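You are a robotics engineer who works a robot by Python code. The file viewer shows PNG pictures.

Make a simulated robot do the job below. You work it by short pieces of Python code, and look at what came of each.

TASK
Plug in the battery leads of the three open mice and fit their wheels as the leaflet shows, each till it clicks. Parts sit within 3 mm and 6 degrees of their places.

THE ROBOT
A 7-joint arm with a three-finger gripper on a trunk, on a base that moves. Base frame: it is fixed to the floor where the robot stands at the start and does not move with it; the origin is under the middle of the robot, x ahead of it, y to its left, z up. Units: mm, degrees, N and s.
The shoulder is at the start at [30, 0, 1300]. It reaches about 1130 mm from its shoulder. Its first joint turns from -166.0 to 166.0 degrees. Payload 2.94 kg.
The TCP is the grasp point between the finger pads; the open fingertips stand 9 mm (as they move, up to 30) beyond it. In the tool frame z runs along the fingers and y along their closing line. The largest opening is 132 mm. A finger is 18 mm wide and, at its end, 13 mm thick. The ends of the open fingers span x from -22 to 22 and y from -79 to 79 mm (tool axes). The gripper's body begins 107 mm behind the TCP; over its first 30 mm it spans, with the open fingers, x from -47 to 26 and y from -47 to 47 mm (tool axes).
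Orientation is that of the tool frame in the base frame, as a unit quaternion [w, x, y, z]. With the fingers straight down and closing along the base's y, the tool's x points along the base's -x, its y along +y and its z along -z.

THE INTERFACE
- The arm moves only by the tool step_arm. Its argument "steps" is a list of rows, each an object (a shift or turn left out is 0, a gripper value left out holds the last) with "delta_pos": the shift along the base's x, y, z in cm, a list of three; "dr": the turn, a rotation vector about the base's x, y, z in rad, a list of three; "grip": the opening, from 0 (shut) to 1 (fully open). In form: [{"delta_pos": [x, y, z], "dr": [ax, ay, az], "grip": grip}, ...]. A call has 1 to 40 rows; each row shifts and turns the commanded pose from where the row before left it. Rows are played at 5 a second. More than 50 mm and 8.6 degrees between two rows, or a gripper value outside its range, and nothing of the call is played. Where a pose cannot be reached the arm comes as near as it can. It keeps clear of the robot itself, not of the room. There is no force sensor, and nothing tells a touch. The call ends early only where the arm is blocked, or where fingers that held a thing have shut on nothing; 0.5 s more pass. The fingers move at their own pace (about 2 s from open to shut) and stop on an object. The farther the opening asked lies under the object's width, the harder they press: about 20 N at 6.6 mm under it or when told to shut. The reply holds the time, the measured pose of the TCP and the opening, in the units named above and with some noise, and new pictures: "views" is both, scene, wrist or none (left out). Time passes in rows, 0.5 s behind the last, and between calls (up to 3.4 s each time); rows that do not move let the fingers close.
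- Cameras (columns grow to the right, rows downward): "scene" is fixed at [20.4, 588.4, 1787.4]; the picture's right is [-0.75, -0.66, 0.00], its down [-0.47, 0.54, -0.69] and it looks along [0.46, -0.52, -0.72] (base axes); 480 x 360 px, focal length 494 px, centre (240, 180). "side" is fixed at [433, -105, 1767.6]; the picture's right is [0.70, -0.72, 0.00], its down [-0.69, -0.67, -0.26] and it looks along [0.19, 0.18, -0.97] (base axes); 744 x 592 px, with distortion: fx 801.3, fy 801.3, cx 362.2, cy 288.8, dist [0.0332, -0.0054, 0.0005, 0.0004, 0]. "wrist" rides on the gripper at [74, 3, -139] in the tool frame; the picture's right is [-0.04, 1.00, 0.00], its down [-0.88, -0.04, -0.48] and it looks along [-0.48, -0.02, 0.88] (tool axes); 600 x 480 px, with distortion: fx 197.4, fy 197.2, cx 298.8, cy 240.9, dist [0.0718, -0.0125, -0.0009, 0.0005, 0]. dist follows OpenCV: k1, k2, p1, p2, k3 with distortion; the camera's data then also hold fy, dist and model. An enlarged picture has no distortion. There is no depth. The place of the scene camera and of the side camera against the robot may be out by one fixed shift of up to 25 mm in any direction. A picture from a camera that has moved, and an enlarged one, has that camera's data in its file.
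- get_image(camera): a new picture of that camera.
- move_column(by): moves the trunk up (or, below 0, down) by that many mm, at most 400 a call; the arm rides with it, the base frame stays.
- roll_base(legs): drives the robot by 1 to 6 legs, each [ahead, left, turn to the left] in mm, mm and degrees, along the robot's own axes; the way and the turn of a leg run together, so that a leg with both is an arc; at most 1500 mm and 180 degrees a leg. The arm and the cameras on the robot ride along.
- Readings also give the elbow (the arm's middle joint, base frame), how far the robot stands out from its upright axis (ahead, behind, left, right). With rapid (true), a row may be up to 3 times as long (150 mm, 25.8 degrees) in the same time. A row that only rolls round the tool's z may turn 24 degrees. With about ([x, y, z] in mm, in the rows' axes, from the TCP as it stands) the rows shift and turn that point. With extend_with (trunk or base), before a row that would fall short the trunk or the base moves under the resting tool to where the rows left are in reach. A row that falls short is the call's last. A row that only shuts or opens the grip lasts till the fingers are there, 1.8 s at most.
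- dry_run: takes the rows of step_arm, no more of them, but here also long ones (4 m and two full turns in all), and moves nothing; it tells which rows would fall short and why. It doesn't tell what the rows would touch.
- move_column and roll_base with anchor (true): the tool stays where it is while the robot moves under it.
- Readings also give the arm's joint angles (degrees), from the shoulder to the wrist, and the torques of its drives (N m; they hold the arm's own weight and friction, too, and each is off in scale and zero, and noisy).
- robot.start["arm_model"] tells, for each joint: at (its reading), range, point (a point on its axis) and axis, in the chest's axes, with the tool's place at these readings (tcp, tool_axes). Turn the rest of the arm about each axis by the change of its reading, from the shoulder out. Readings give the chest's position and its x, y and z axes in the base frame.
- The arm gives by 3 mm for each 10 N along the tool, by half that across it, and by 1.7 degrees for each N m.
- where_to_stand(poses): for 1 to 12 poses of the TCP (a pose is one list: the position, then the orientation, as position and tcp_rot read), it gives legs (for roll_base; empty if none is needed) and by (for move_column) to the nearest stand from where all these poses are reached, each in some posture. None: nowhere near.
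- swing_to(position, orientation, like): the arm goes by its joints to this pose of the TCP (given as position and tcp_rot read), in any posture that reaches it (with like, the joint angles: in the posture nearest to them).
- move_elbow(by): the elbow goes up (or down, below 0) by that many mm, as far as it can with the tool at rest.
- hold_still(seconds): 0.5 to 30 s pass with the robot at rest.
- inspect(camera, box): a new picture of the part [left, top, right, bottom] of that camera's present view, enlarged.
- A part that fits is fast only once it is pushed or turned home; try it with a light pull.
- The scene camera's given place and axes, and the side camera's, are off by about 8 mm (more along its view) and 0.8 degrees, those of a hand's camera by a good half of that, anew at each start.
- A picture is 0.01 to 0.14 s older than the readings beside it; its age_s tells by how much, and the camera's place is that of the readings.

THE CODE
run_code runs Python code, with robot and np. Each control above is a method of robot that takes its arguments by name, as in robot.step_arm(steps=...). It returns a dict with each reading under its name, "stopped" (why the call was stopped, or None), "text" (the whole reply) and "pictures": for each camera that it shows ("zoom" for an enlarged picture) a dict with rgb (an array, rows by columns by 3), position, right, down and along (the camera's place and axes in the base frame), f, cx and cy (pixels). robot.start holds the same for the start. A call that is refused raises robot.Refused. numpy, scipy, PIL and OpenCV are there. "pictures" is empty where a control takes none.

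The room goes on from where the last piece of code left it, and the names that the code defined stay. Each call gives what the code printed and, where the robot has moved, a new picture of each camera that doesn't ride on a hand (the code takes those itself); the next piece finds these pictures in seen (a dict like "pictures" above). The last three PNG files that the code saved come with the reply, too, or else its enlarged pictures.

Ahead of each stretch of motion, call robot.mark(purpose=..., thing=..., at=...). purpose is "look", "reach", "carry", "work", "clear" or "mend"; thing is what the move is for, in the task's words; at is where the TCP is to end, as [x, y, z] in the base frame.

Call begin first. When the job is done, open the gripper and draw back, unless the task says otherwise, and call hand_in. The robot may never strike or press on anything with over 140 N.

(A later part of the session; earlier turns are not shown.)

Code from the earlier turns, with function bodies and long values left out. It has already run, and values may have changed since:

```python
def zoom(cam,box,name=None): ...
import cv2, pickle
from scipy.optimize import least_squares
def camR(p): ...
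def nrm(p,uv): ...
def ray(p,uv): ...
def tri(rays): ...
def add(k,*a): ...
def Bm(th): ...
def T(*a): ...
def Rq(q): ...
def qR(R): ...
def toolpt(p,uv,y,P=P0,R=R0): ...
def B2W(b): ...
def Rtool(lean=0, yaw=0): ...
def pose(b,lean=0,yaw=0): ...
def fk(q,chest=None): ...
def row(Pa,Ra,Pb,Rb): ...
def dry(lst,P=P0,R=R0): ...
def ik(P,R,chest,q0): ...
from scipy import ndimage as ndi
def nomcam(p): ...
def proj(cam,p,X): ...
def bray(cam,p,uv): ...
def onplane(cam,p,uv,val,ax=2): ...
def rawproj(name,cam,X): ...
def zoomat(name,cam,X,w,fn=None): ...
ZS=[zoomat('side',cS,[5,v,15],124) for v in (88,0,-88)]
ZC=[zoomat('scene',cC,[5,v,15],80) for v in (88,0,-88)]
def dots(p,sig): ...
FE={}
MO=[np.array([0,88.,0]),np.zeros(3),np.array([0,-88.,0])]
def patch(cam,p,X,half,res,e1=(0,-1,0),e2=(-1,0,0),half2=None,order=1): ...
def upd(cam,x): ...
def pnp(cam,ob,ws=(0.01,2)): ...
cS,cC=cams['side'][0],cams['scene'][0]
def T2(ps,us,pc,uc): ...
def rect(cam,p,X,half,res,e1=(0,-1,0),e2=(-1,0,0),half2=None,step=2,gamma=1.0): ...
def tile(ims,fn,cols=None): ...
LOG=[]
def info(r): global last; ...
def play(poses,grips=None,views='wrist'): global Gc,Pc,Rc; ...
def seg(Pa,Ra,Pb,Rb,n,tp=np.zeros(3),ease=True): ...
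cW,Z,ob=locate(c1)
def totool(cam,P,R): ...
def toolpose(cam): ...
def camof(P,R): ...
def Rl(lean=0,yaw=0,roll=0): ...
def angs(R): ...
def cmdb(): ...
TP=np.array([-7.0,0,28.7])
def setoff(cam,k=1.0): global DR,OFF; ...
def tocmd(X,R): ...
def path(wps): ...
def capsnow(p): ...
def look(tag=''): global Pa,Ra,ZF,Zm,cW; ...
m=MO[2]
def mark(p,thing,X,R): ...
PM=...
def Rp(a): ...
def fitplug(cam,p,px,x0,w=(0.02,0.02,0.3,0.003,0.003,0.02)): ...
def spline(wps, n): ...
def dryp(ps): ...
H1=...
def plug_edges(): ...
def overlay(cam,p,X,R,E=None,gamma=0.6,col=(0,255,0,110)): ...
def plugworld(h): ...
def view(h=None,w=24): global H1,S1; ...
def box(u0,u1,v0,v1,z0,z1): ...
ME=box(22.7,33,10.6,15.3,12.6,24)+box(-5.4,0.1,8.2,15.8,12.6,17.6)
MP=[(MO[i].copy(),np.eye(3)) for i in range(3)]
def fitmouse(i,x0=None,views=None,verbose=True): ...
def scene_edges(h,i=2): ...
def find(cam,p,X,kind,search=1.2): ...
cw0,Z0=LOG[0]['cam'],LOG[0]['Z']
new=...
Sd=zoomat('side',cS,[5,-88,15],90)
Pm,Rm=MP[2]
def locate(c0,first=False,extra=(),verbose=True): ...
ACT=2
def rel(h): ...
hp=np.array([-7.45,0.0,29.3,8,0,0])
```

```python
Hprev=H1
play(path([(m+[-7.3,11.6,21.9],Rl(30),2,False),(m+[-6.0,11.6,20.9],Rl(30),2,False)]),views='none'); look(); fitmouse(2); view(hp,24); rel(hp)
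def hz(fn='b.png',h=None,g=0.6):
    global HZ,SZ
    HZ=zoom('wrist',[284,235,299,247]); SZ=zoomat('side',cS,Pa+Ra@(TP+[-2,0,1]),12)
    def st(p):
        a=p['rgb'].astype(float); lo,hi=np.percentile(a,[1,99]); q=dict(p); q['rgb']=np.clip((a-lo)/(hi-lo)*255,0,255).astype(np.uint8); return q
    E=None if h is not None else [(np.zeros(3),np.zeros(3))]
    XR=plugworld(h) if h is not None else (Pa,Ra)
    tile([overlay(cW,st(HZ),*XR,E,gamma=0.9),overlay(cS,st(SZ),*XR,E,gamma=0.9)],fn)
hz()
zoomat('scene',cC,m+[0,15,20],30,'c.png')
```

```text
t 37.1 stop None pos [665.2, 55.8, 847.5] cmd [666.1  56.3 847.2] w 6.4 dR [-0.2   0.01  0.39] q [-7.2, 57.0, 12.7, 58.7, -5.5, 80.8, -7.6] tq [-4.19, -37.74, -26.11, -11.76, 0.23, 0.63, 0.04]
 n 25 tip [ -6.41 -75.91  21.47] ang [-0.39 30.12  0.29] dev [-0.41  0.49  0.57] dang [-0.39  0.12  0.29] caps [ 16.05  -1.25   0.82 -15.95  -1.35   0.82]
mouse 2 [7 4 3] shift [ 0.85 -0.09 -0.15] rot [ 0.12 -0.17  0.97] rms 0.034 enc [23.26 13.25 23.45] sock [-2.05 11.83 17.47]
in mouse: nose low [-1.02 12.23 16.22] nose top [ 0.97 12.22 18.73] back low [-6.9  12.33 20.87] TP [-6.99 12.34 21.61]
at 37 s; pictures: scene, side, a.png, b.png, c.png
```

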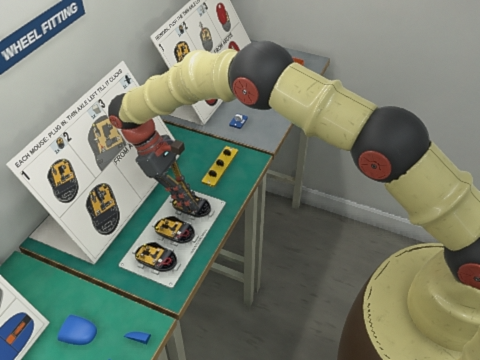

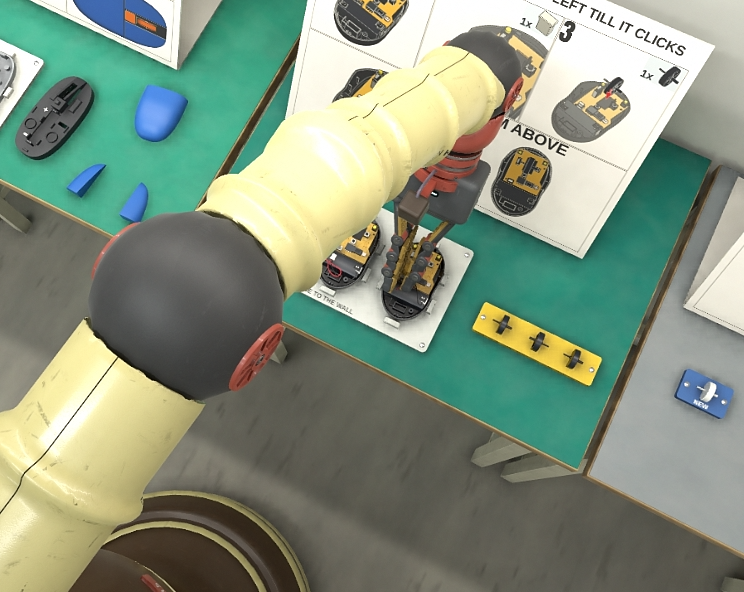

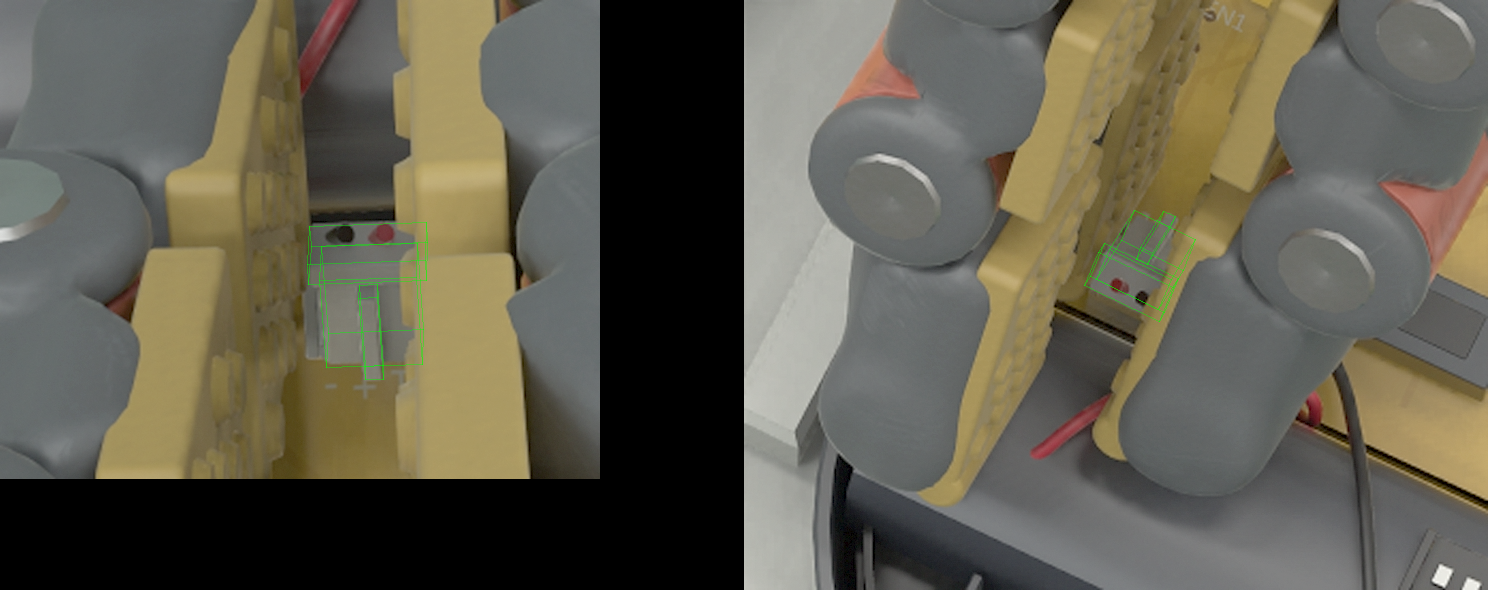

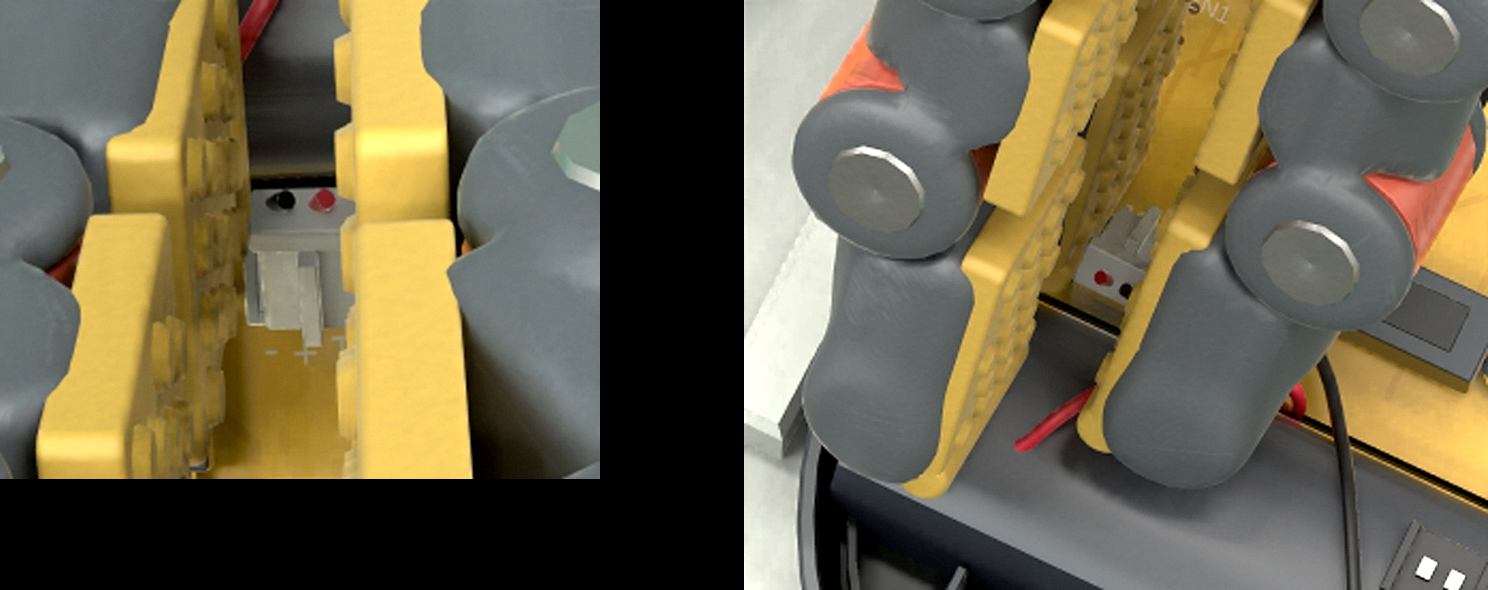

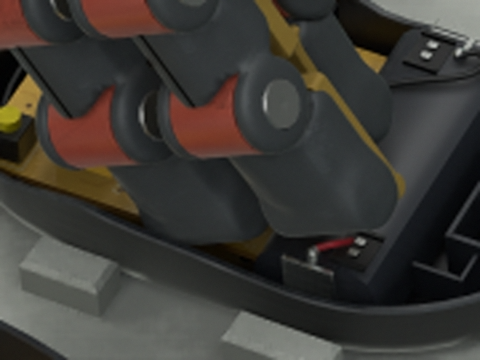

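```python
play(path([(m+[-4.3,11.5,20.9],Rl(30),3)]),views='none'); look(); fitmouse(2); view(hp,24); rel(hp); hz()
```

```text
t 37.9 stop None pos [665.4, 55.7, 847.3] cmd [667.7  56.7 847.2] w 6.4 dR [-0.12  0.24  0.35] q [-7.2, 57.5, 12.6, 58.2, -5.5, 81.2, -7.7] tq [-4.04, -38.75, -25.98, -13.56, 0.17, -0.64, 0.0]
 n 25 tip [ -6.4  -76.04  21.31] ang [-0.32 30.26  0.28] dev [-2.1   0.46  0.41] dang [-0.32  0.26  0.28] caps [ 16.05  -1.25   0.81 -15.95  -1.35   0.82]
mouse 2 [7 4 3] shift [ 0.89 -0.28 -0.15] rot [ 0.03 -0.15  1.08] rms 0.036 enc [23.27 13.13 23.41] sock [-2.04 11.66 17.44]
in mouse: nose low [-1.03 12.28 16.07] nose top [ 0.95 12.26 18.58] back low [-6.91 12.38 20.73] TP [-6.99 12.39 21.48]
at 38 s; pictures: scene, side, a.png, b.png
```

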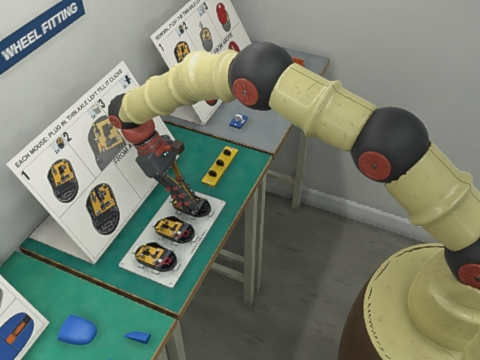

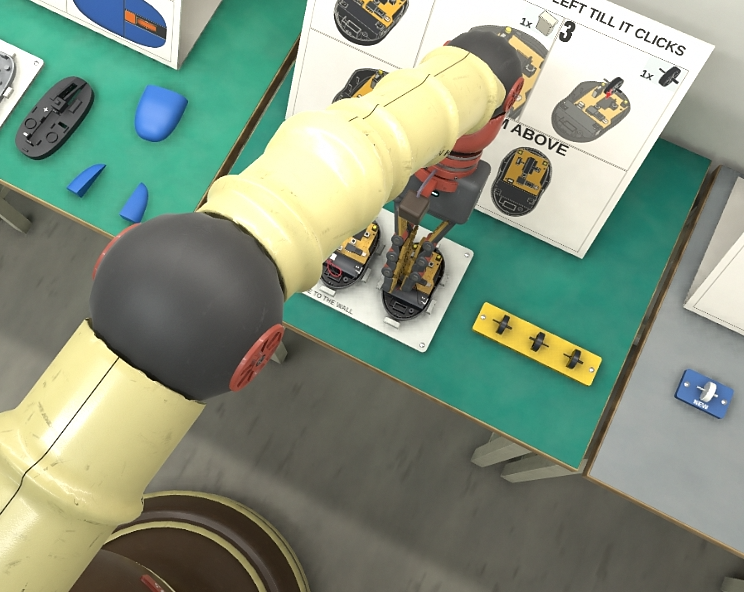

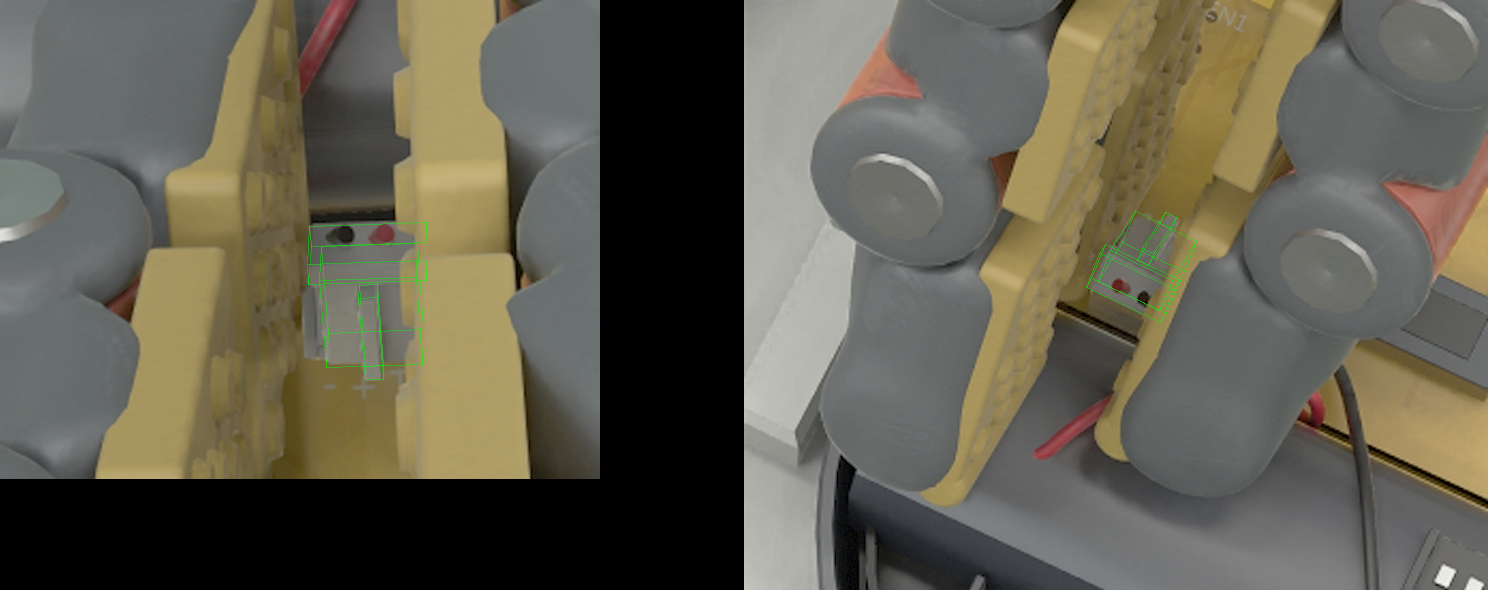

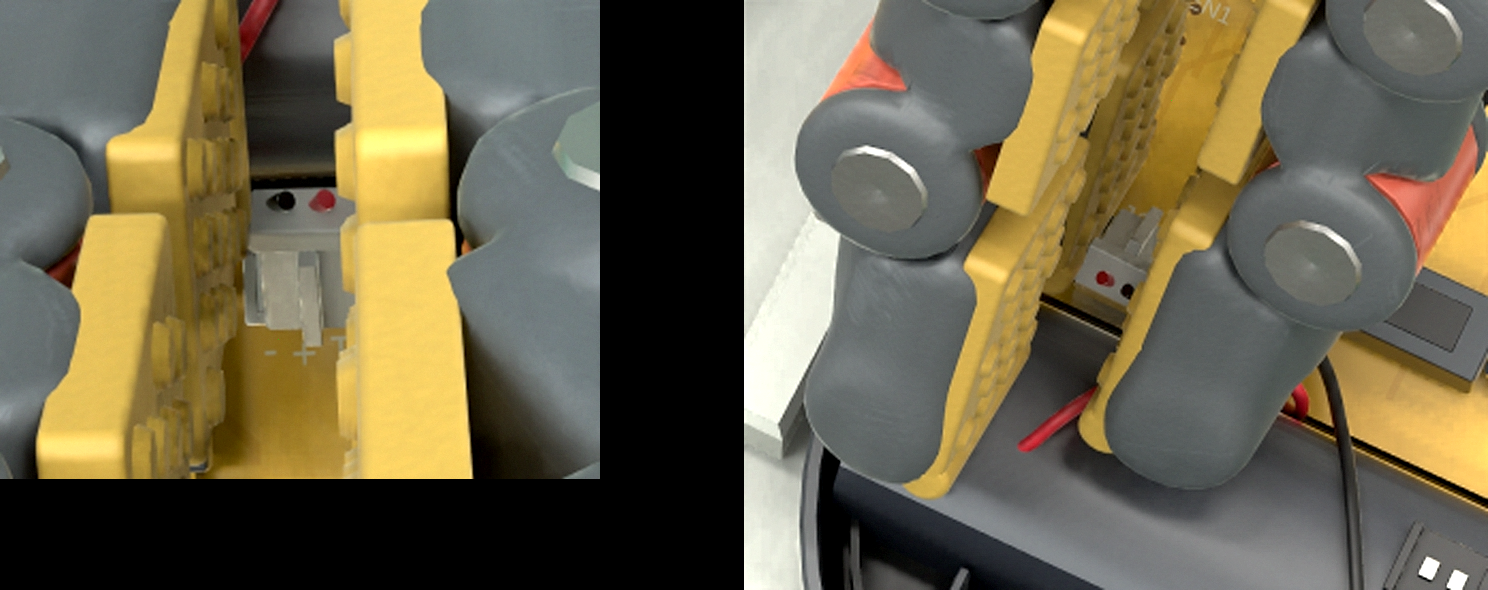

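```python
play(path([(m+[-1.8,11.5,21.0],Rl(30),4)]),views='none'); look(); fitmouse(2); view(hp,24); rel(hp); hz()
```

```text
t 38.9 stop None pos [667.2, 55.1, 847.2] cmd [670.1  57.4 847.3] w 6.4 dR [-0.24  0.48  0.5 ] q [-7.2, 58.1, 12.2, 57.5, -5.5, 81.9, -7.7] tq [-4.81, -36.83, -25.78, -13.39, 0.38, -0.72, 0.02]
 n 25 tip [ -4.55 -76.17  21.79] ang [-0.37 30.52  0.26] dev [-2.75  0.33  0.79] dang [-0.37  0.52  0.26] caps [ 16.15  -1.25   0.86 -16.05  -1.3    0.8 ]
mouse 2 [7 4 3] shift [ 0.9  -0.33 -0.17] rot [-0.18 -0.04  1.  ] rms 0.04 enc [23.35 13.14 23.31] sock [-1.98 11.68 17.39]
in mouse: nose low [ 0.73 12.09 16.58] nose top [ 2.72 12.07 19.08] back low [-5.14 12.18 21.25] TP [-5.22 12.18 22.  ]
at 39 s; pictures: scene, side, a.png, b.png
```

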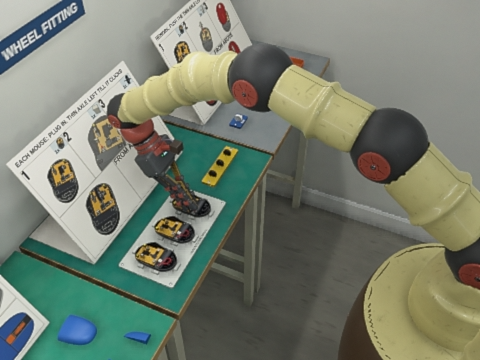

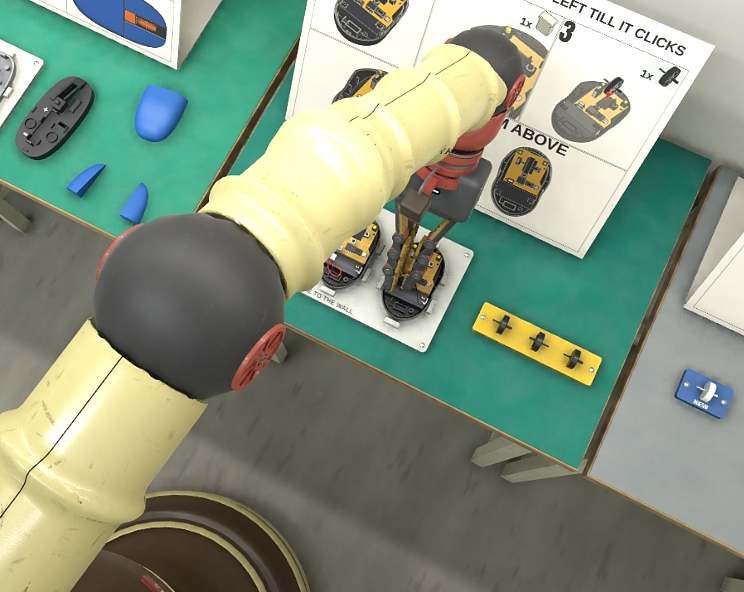

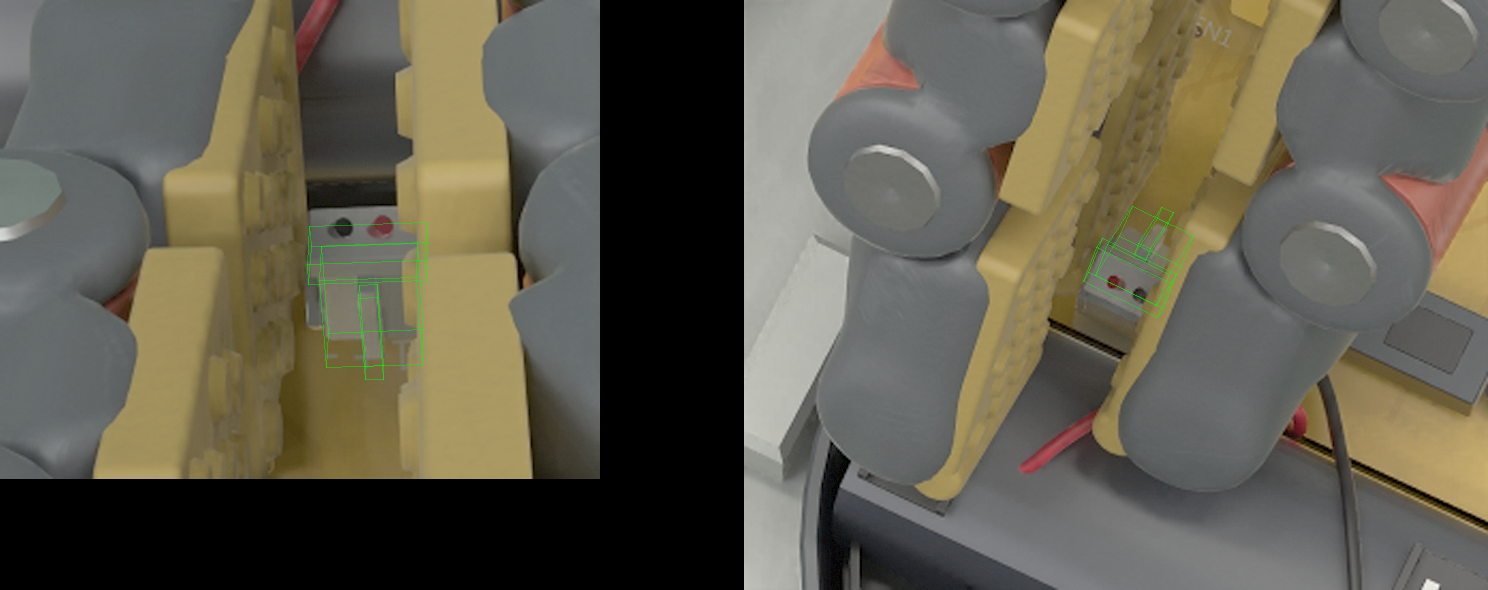

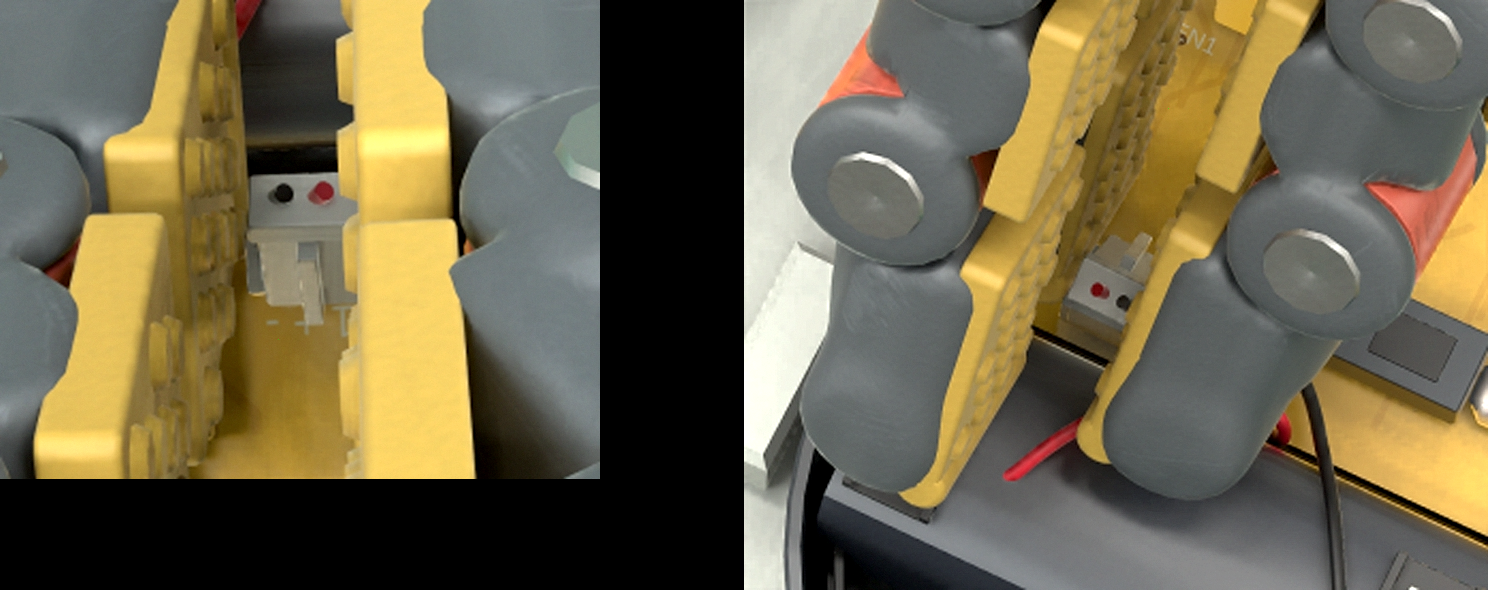

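```python
PM['blk']=(0,-1,1.45);PM['red']=(0,1,1.45)
PE=dict(bb=(0,0),bt=(0,3.55),ft=(1.4,3.55),nt=(7.15,3.2),nb=(7.15,0),rf=(7.4,4.4),fb=(1.4,0))
def fithand(h0,lines,pts_=(),free=(0,2,3)):
    # lines: (cam,pic,edge,pixel on that edge)
    h0=np.array(h0,float); free=list(free)
    def f(x):
        h=h0.copy();h[free]=x;X,R=plugworld(h);e=[]
        for c,p,k,uv in lines:
            a,r=PE[k];o,d=bray(c,p,uv);n=np.cross(d,R[:,1]);e.append(n@(X+R@[a,0,r]-o)/np.linalg.norm(n))
        for c,p,k,uv in pts_:
            o,d=bray(c,p,uv);e+=list(np.cross(d,X+R@PM[k]-o))
        return np.r_[e,(x-h0[free])*np.array([0.02,0.05,0.02,0.0005,0.01,0.01])[free]]
    s=least_squares(f,h0[free]);h=h0.copy();h[free]=s.x;print('hand',h,'res',s.fun[:-len(free)].round(2));return h
hp=fithand(hp,[(cW,HZ,'bb',(300,174)),(cW,HZ,'bt',(300,227)),(cW,HZ,'ft',(280,242)),(cW,HZ,'nt',(285,305)),(cW,HZ,'rf',(315,324)),(cS,SZ,'bb',(1085-744,301)),(cS,SZ,'bt',(1105-744,267)),(cS,SZ,'nt',(1115-744,237)),(cS,SZ,'rf',(1146-744,236))])
rel(hp); hz(h=hp)
```

```text
hand [-6.2   0.   28.59 21.44  0.    0.  ] res [ 0.15 -0.07  0.05 -0.06 -0.09 -0.13  0.06  0.01  0.08]
in mouse: nose low [-1.23 12.12 16.59] nose top [ 1.29 12.09 18.56] back low [-5.85 12.19 22.5 ] TP [-5.22 12.18 22.  ]
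at 39 s; pictures: b.png
```

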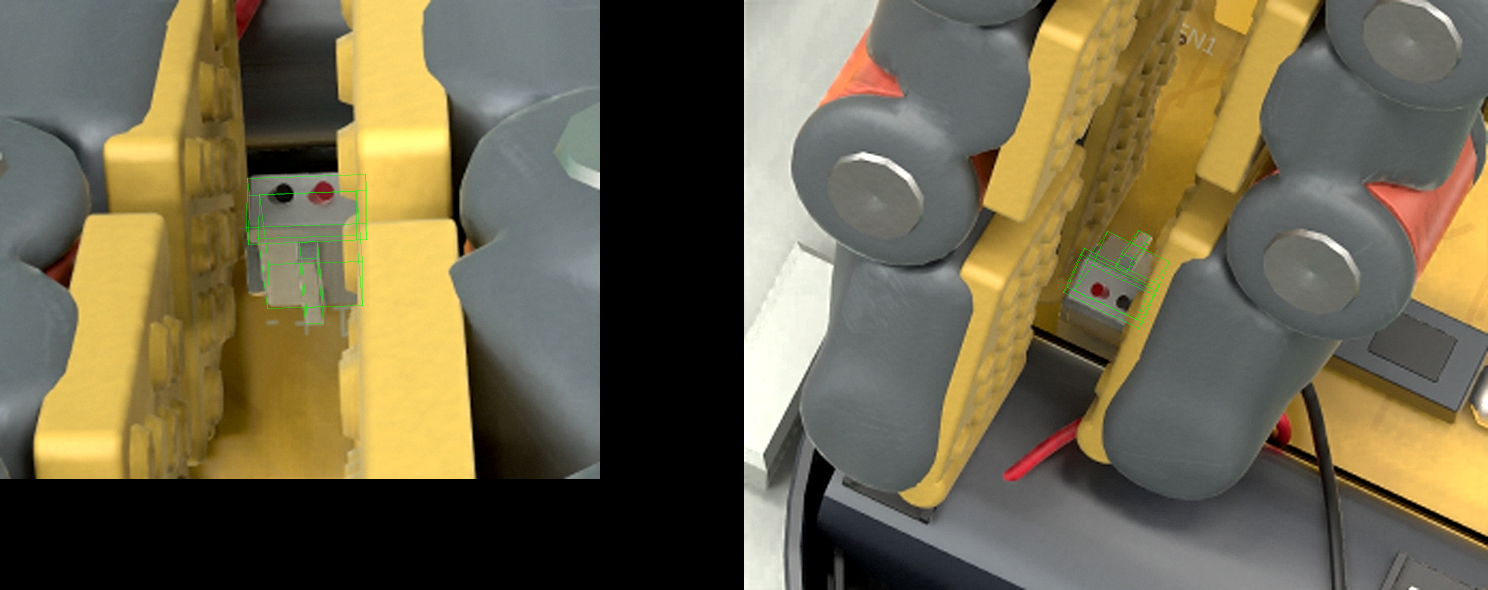

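```python
play(path([(m+[-0.2,11.5,20.4],Rl(30),4)]),views='none'); look(); fitmouse(2); hz()
```

```text
t 39.9 stop None pos [669.7, 56.4, 848.8] cmd [671.6  57.9 846.7] w 6.4 dR [-0.36  0.35  0.42] q [-7.3, 58.3, 12.1, 57.1, -5.5, 82.0, -7.6] tq [-5.1, -36.04, -25.11, -12.71, 0.54, -0.46, 0.0]
 n 25 tip [ -1.19 -75.79  22.08] ang [-0.61 30.57  0.47] dev [-0.99  0.71  1.68] dang [-0.61  0.57  0.47] caps [ 16.05  -1.25   0.86 -15.95  -1.35   0.84]
mouse 2 [8 3 2] shift [ 0.87 -0.14 -0.37] rot [ 0.1   0.17 -0.76] rms 0.119 enc [23.81 12.52 23.08] sock [-1.57 11.87 17.26]
at 43 s; pictures: scene, side, b.png
```

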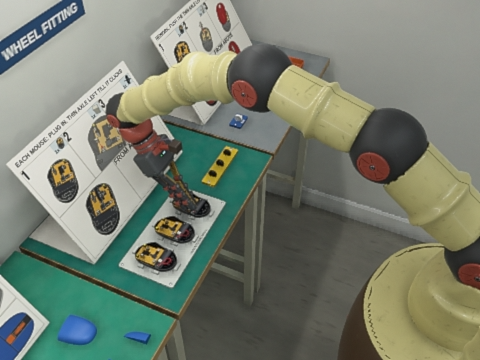

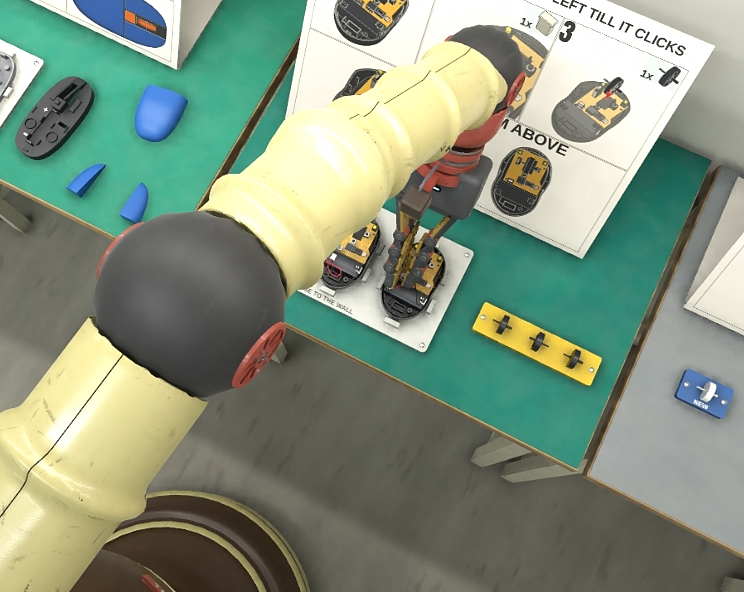

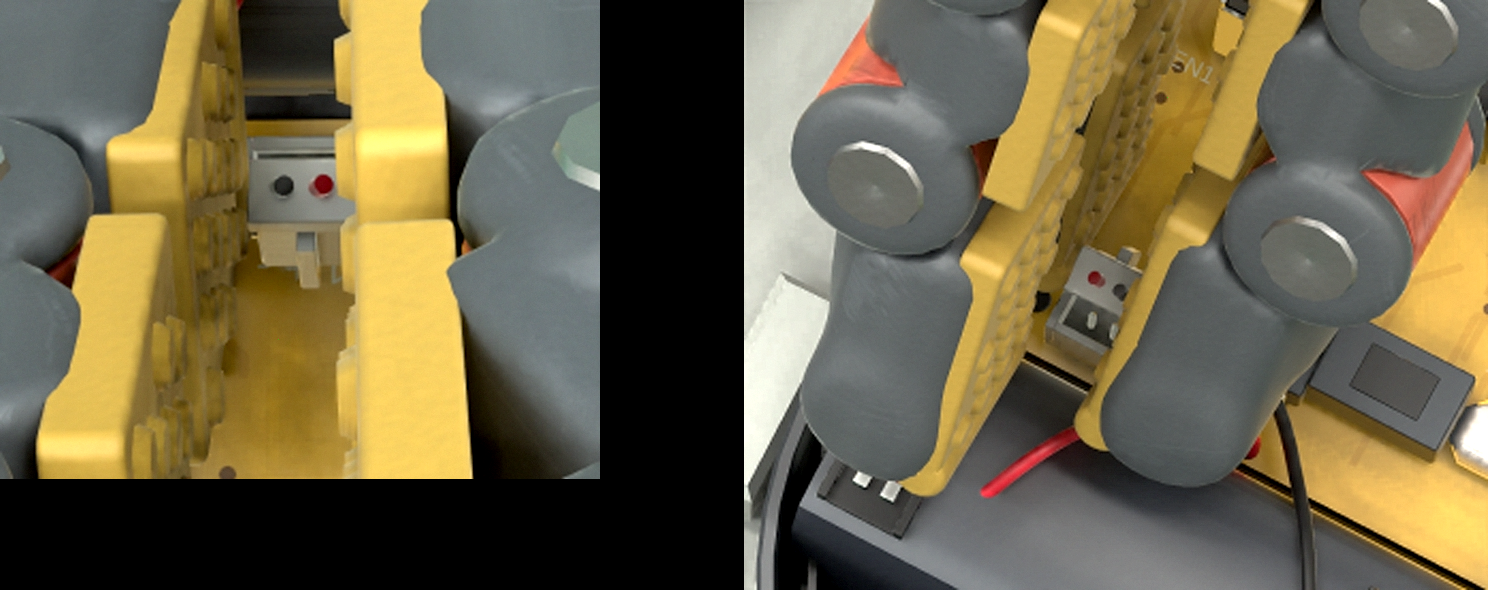

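```python
hp=fithand(hp,[(cW,HZ,'bb',(300,158)),(cW,HZ,'bt',(300,222)),(cW,HZ,'ft',(280,232)),(cW,HZ,'nt',(280,266)),(cW,HZ,'rf',(310,287)),(cS,SZ,'bb',(1085-744,299)),(cS,SZ,'bt',(1105-744,259)),(cS,SZ,'rf',(1132-744,250))]); rel(hp)
look(); fitmouse(2); fitmouse(2); rel(hp); hz(); hz('a.png',hp)
```

```text
hand [-4.76  0.   27.69 38.37  0.    0.  ] res [ 0.15 -0.09 -0.04  0.01 -0.03 -0.01  0.02  0.  ]
in mouse: nose low [-0.99 12.34 17.44] nose top [ 1.99 12.41 18.6 ] back low [-3.71 12.34 24.43] TP [-2.29 12.35 22.43]
 n 25 tip [ -1.02 -75.7   22.01] ang [-0.43 30.19  0.27] dev [-0.82  0.8   1.61] dang [-0.43  0.19  0.27] caps [ 16.05  -1.25   0.86 -15.95  -1.35   0.83]
mouse 2 [8 3 3] shift [ 0.85 -0.23 -0.16] rot [-0.12 -0.07 -1.96] rms 0.035 enc [23.95 12.03 23.34] sock [-1.41 11.89 17.41]
mouse 2 [8 3 3] shift [ 0.85 -0.24 -0.19] rot [-0.14 -0.07 -1.94] rms 0.036 enc [23.95 12.04 23.31] sock [-1.41 11.88 17.38]
in mouse: nose low [-0.96 12.46 17.25] nose top [ 2.02 12.58 18.42] back low [-3.69 12.37 24.24] TP [-2.26 12.42 22.23]
at 44 s; pictures: b.png, a.png
```

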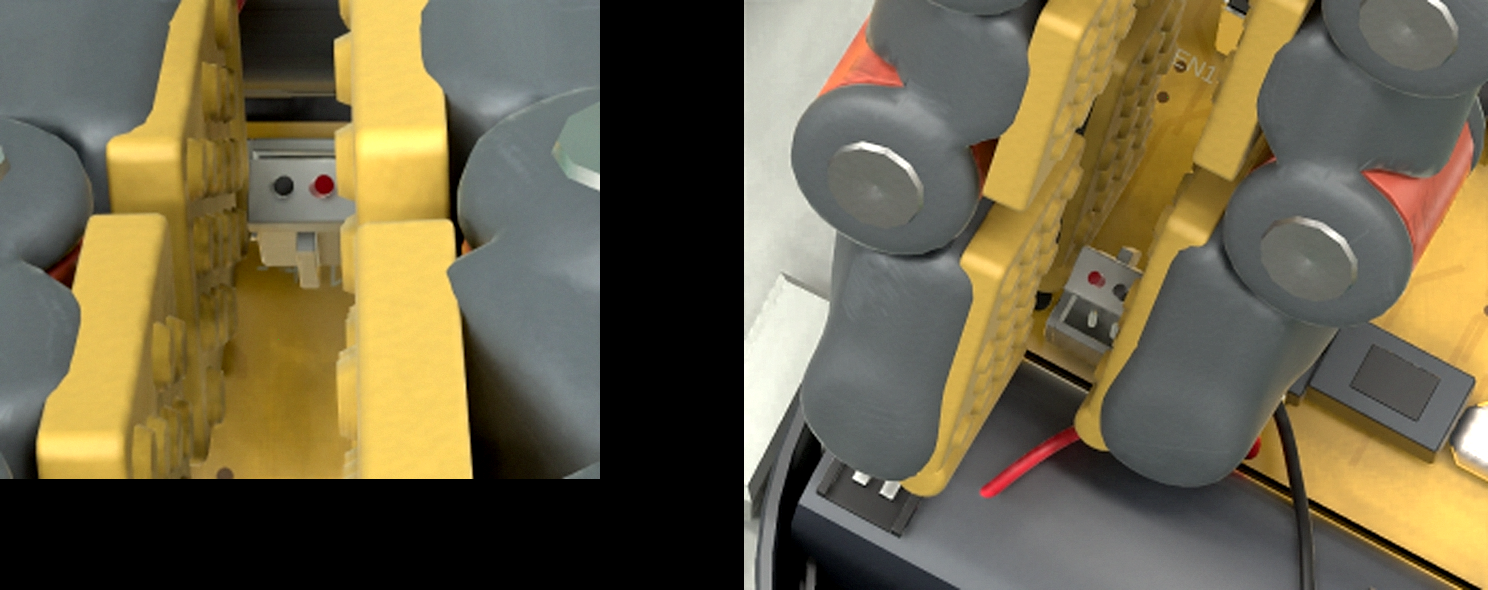

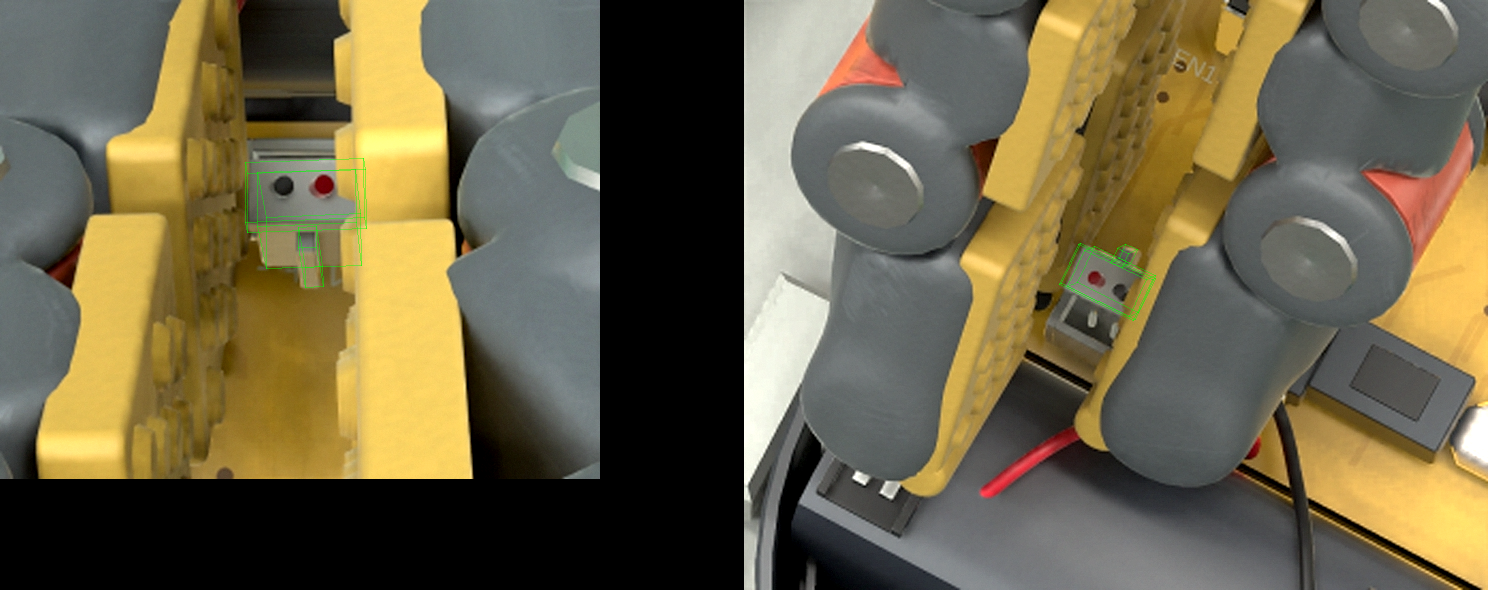

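```python
play(path([(m+[-1.6,11.4,22.7],Rl(30),2,False),(m+[-4.1,11.4,22.3],Rl(30,-0.5),2,False),(m+[-3.9,11.4,20.4],Rl(30,-1),2,False)]),views='none'); look(); fitmouse(2); rel(hp); hz(); hz('a.png',hp)
```

```text
t 45.4 stop None pos [667.4, 56.0, 846.6] cmd [668.1  56.9 846.7] w 6.4 dR [-0.13 -0.08  0.05] q [-7.2, 57.6, 12.5, 58.0, -5.4, 81.1, -6.5] tq [-3.32, -38.27, -25.85, -12.02, 0.17, 0.75, -0.14]
 n 25 tip [ -3.96 -75.92  20.34] ang [-0.31 30.14 -0.91] dev [-0.06  0.68 -0.06] dang [-0.31  0.14  0.09] caps [ 16.1   -1.25   0.86 -15.9   -1.35   0.8 ]
mouse 2 [8 3 3] shift [ 0.38 -0.29 -0.13] rot [ 0.03 -0.14 -1.4 ] rms 0.061 enc [23.33 12.14 23.44] sock [-2.02 11.76 17.47]
in mouse: nose low [-3.29 12.22 15.49] nose top [-0.31 12.27 16.65] back low [-6.02 12.29 22.47] TP [-4.59 12.27 20.47]
at 45 s; pictures: scene, side, b.png, a.png
```

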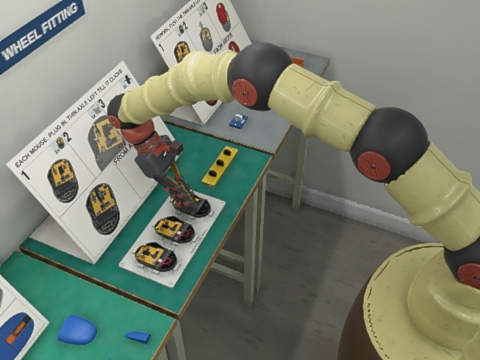

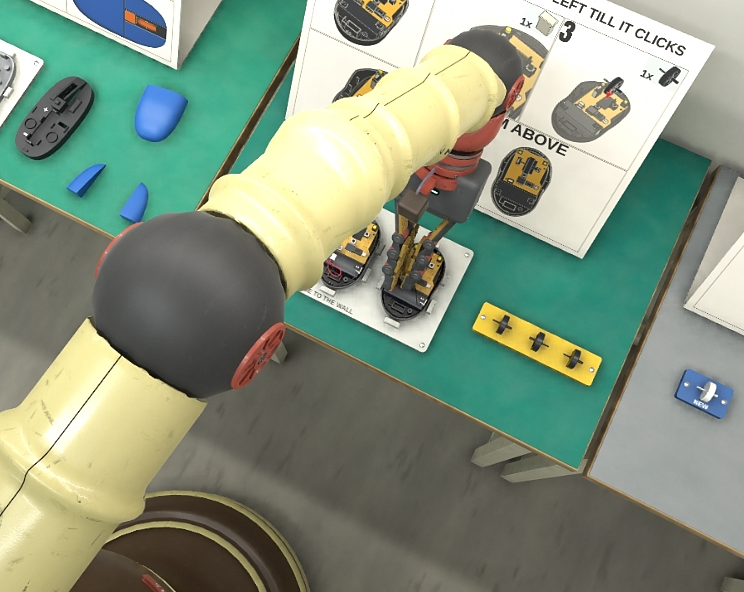

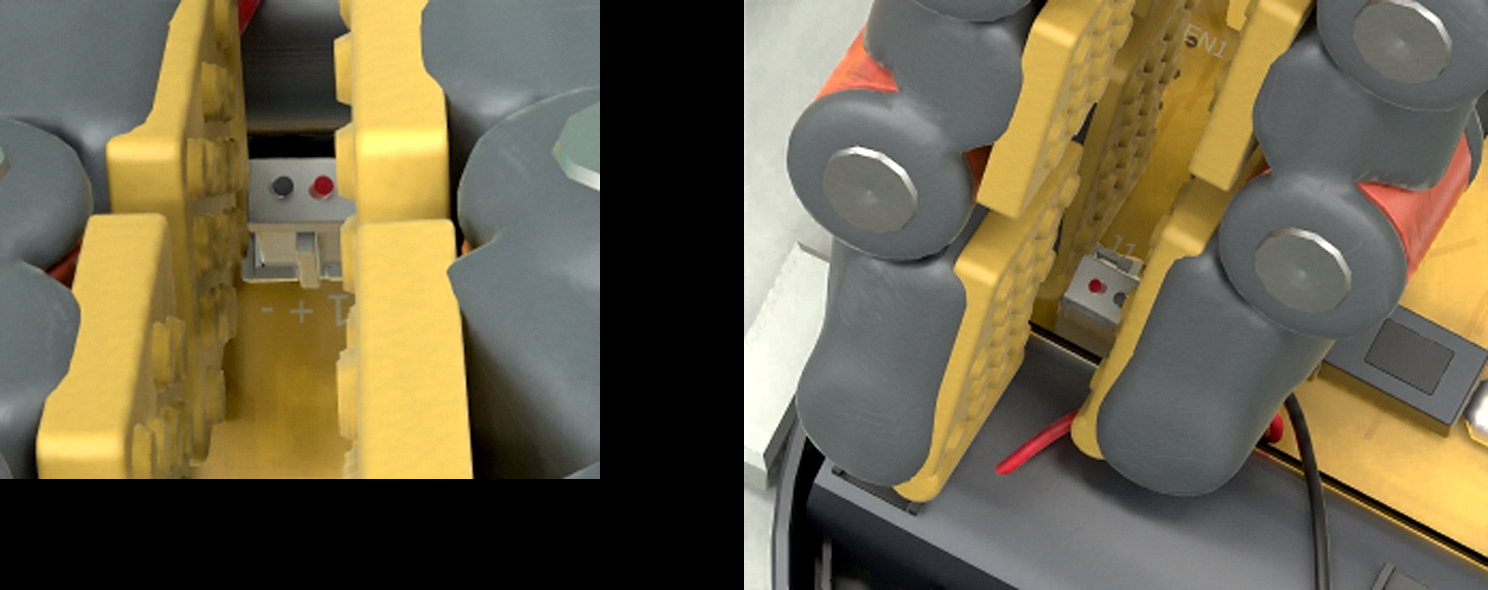

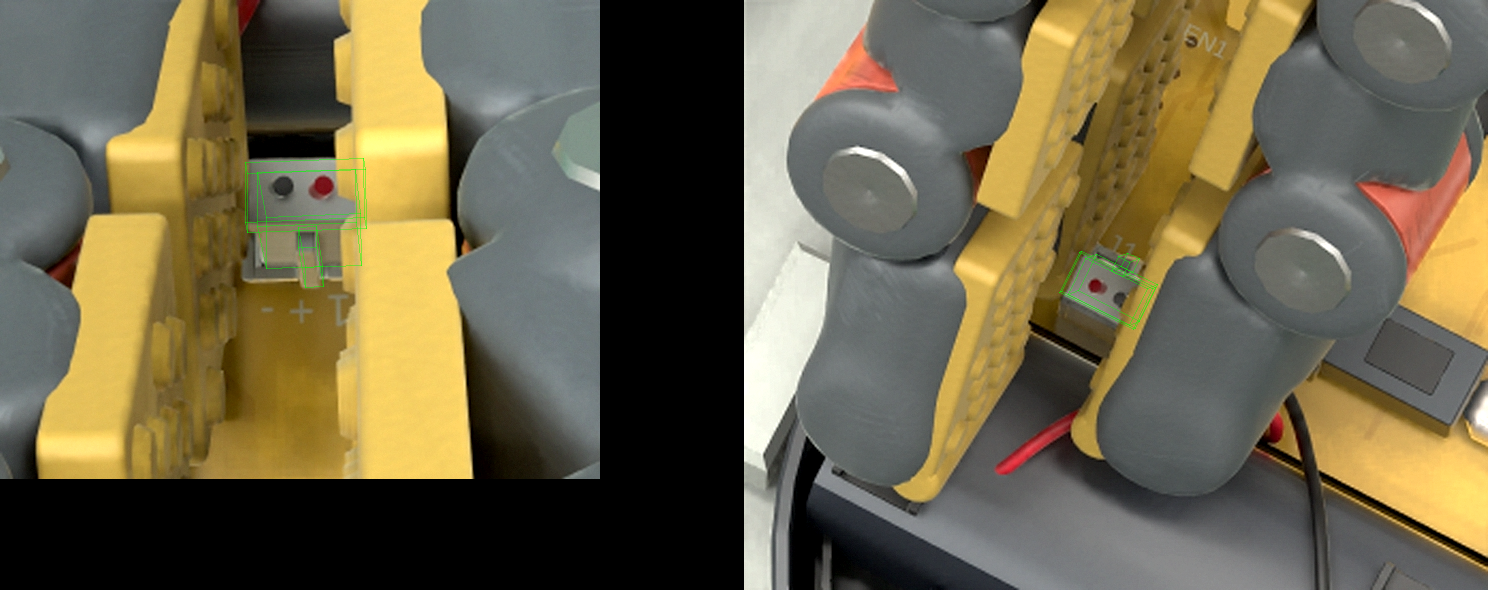

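```python
play(path([(m+[-0.5,11.4,20.1],Rl(25,-1),5)]),views='none'); look(); fitmouse(2); fitmouse(2); hz()
```

```text
t 46.6 stop None pos [666.2, 56.4, 847.6] cmd [668.9  57.1 847. ] w 6.4 dR [-0.1   0.14  0.08] q [-6.9, 53.2, 14.7, 62.4, -4.8, 74.3, -6.7] tq [-3.7, -38.01, -27.33, -13.68, 0.19, -0.11, -0.08]
 n 25 tip [ -2.86 -75.74  20.26] ang [-0.1  25.29 -1.02] dev [-2.36  0.86  0.16] dang [-0.1   0.29 -0.02] caps [ 16.1   -1.25   0.86 -16.    -1.35   0.86]
mouse 2 [7 2 3] shift [ 0.96 -0.02 -0.02] rot [-0.02 -0.   -2.4 ] rms 0.03 enc [24.18 12.03 23.48] sock [-1.19 12.09 17.57]
mouse 2 [7 2 3] shift [ 0.96 -0.01 -0.03] rot [-0.01 -0.02 -2.39] rms 0.034 enc [24.18 12.04 23.47] sock [-1.19 12.09 17.56]
at 47 s; pictures: scene, side, b.png
```

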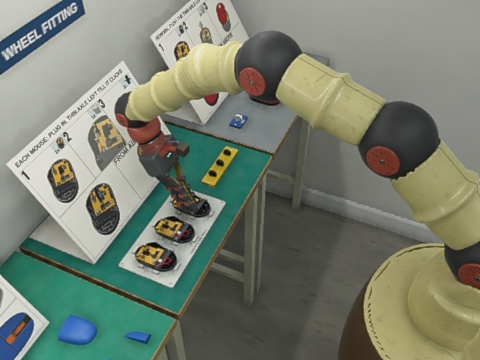

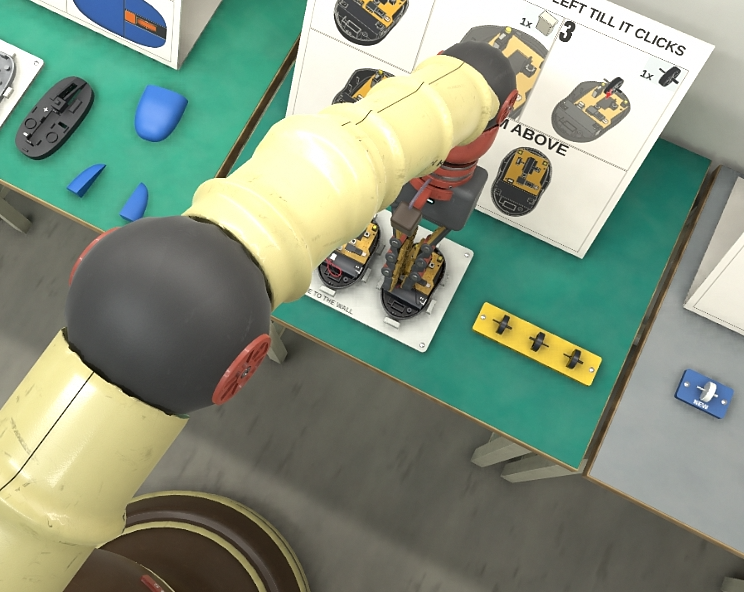

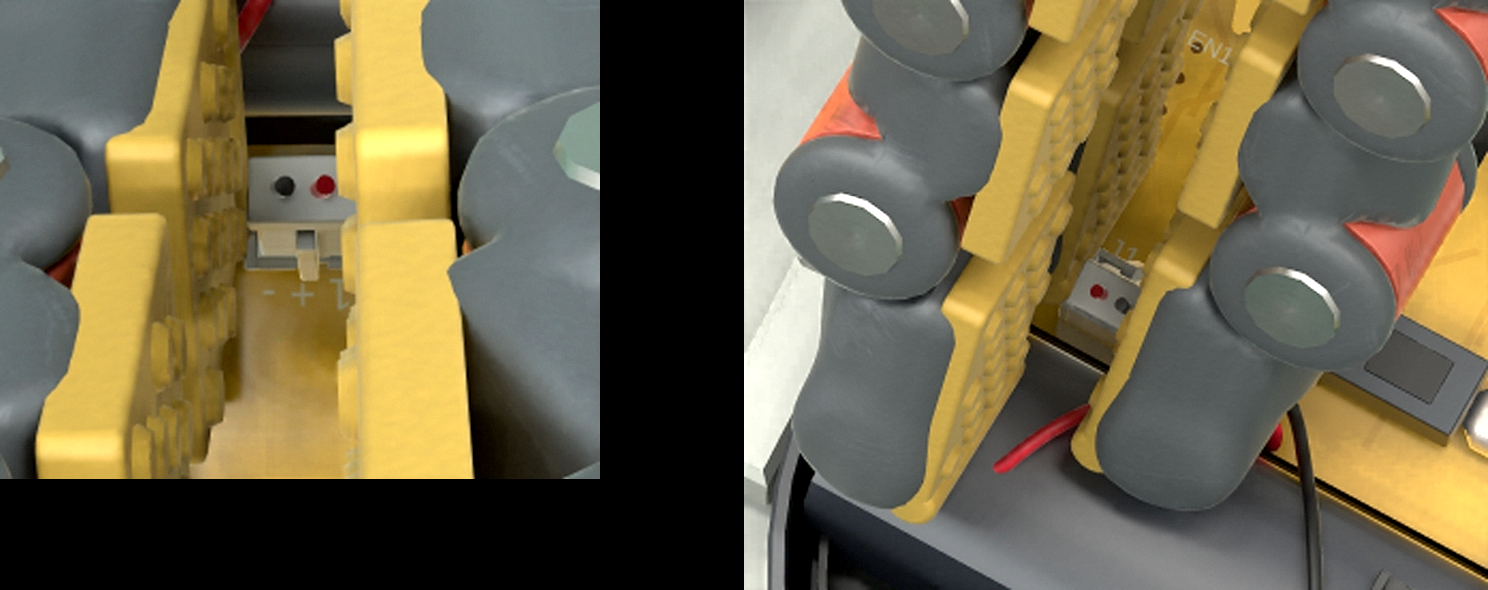

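```python
play(path([(m+[1.7,11.4,19.8],Rl(25,-1.5),4)]),views='none'); look(); fitmouse(2); fitmouse(2); hz()
```

```text
t 47.5 stop None pos [667.8, 56.3, 846.9] cmd [671.   57.8 846.7] w 6.4 dR [ 0.11  0.07 -0.06] q [-6.9, 53.2, 14.6, 62.2, -4.7, 74.2, -6.2] tq [-3.98, -39.57, -26.68, -12.96, 0.46, -0.21, -0.01]
 n 25 tip [ -0.46 -75.77  20.54] ang [-0.05 25.04 -1.54] dev [-2.16  0.83  0.74] dang [-0.05  0.04 -0.04] caps [ 16.2   -1.2    0.86 -16.05  -1.3    0.83]
mouse 2 [7 3 3] shift [ 0.99  0.15 -0.19] rot [ 0.04 -0.06 -2.54] rms 0.038 enc [24.22 12.11 23.34] sock [-1.15 12.24 17.41]
mouse 2 [7 3 3] shift [ 0.99  0.12 -0.19] rot [-0.03 -0.09 -2.53] rms 0.039 enc [24.21 12.11 23.33] sock [-1.16 12.23 17.4 ]
at 48 s; pictures: scene, side, b.png
```

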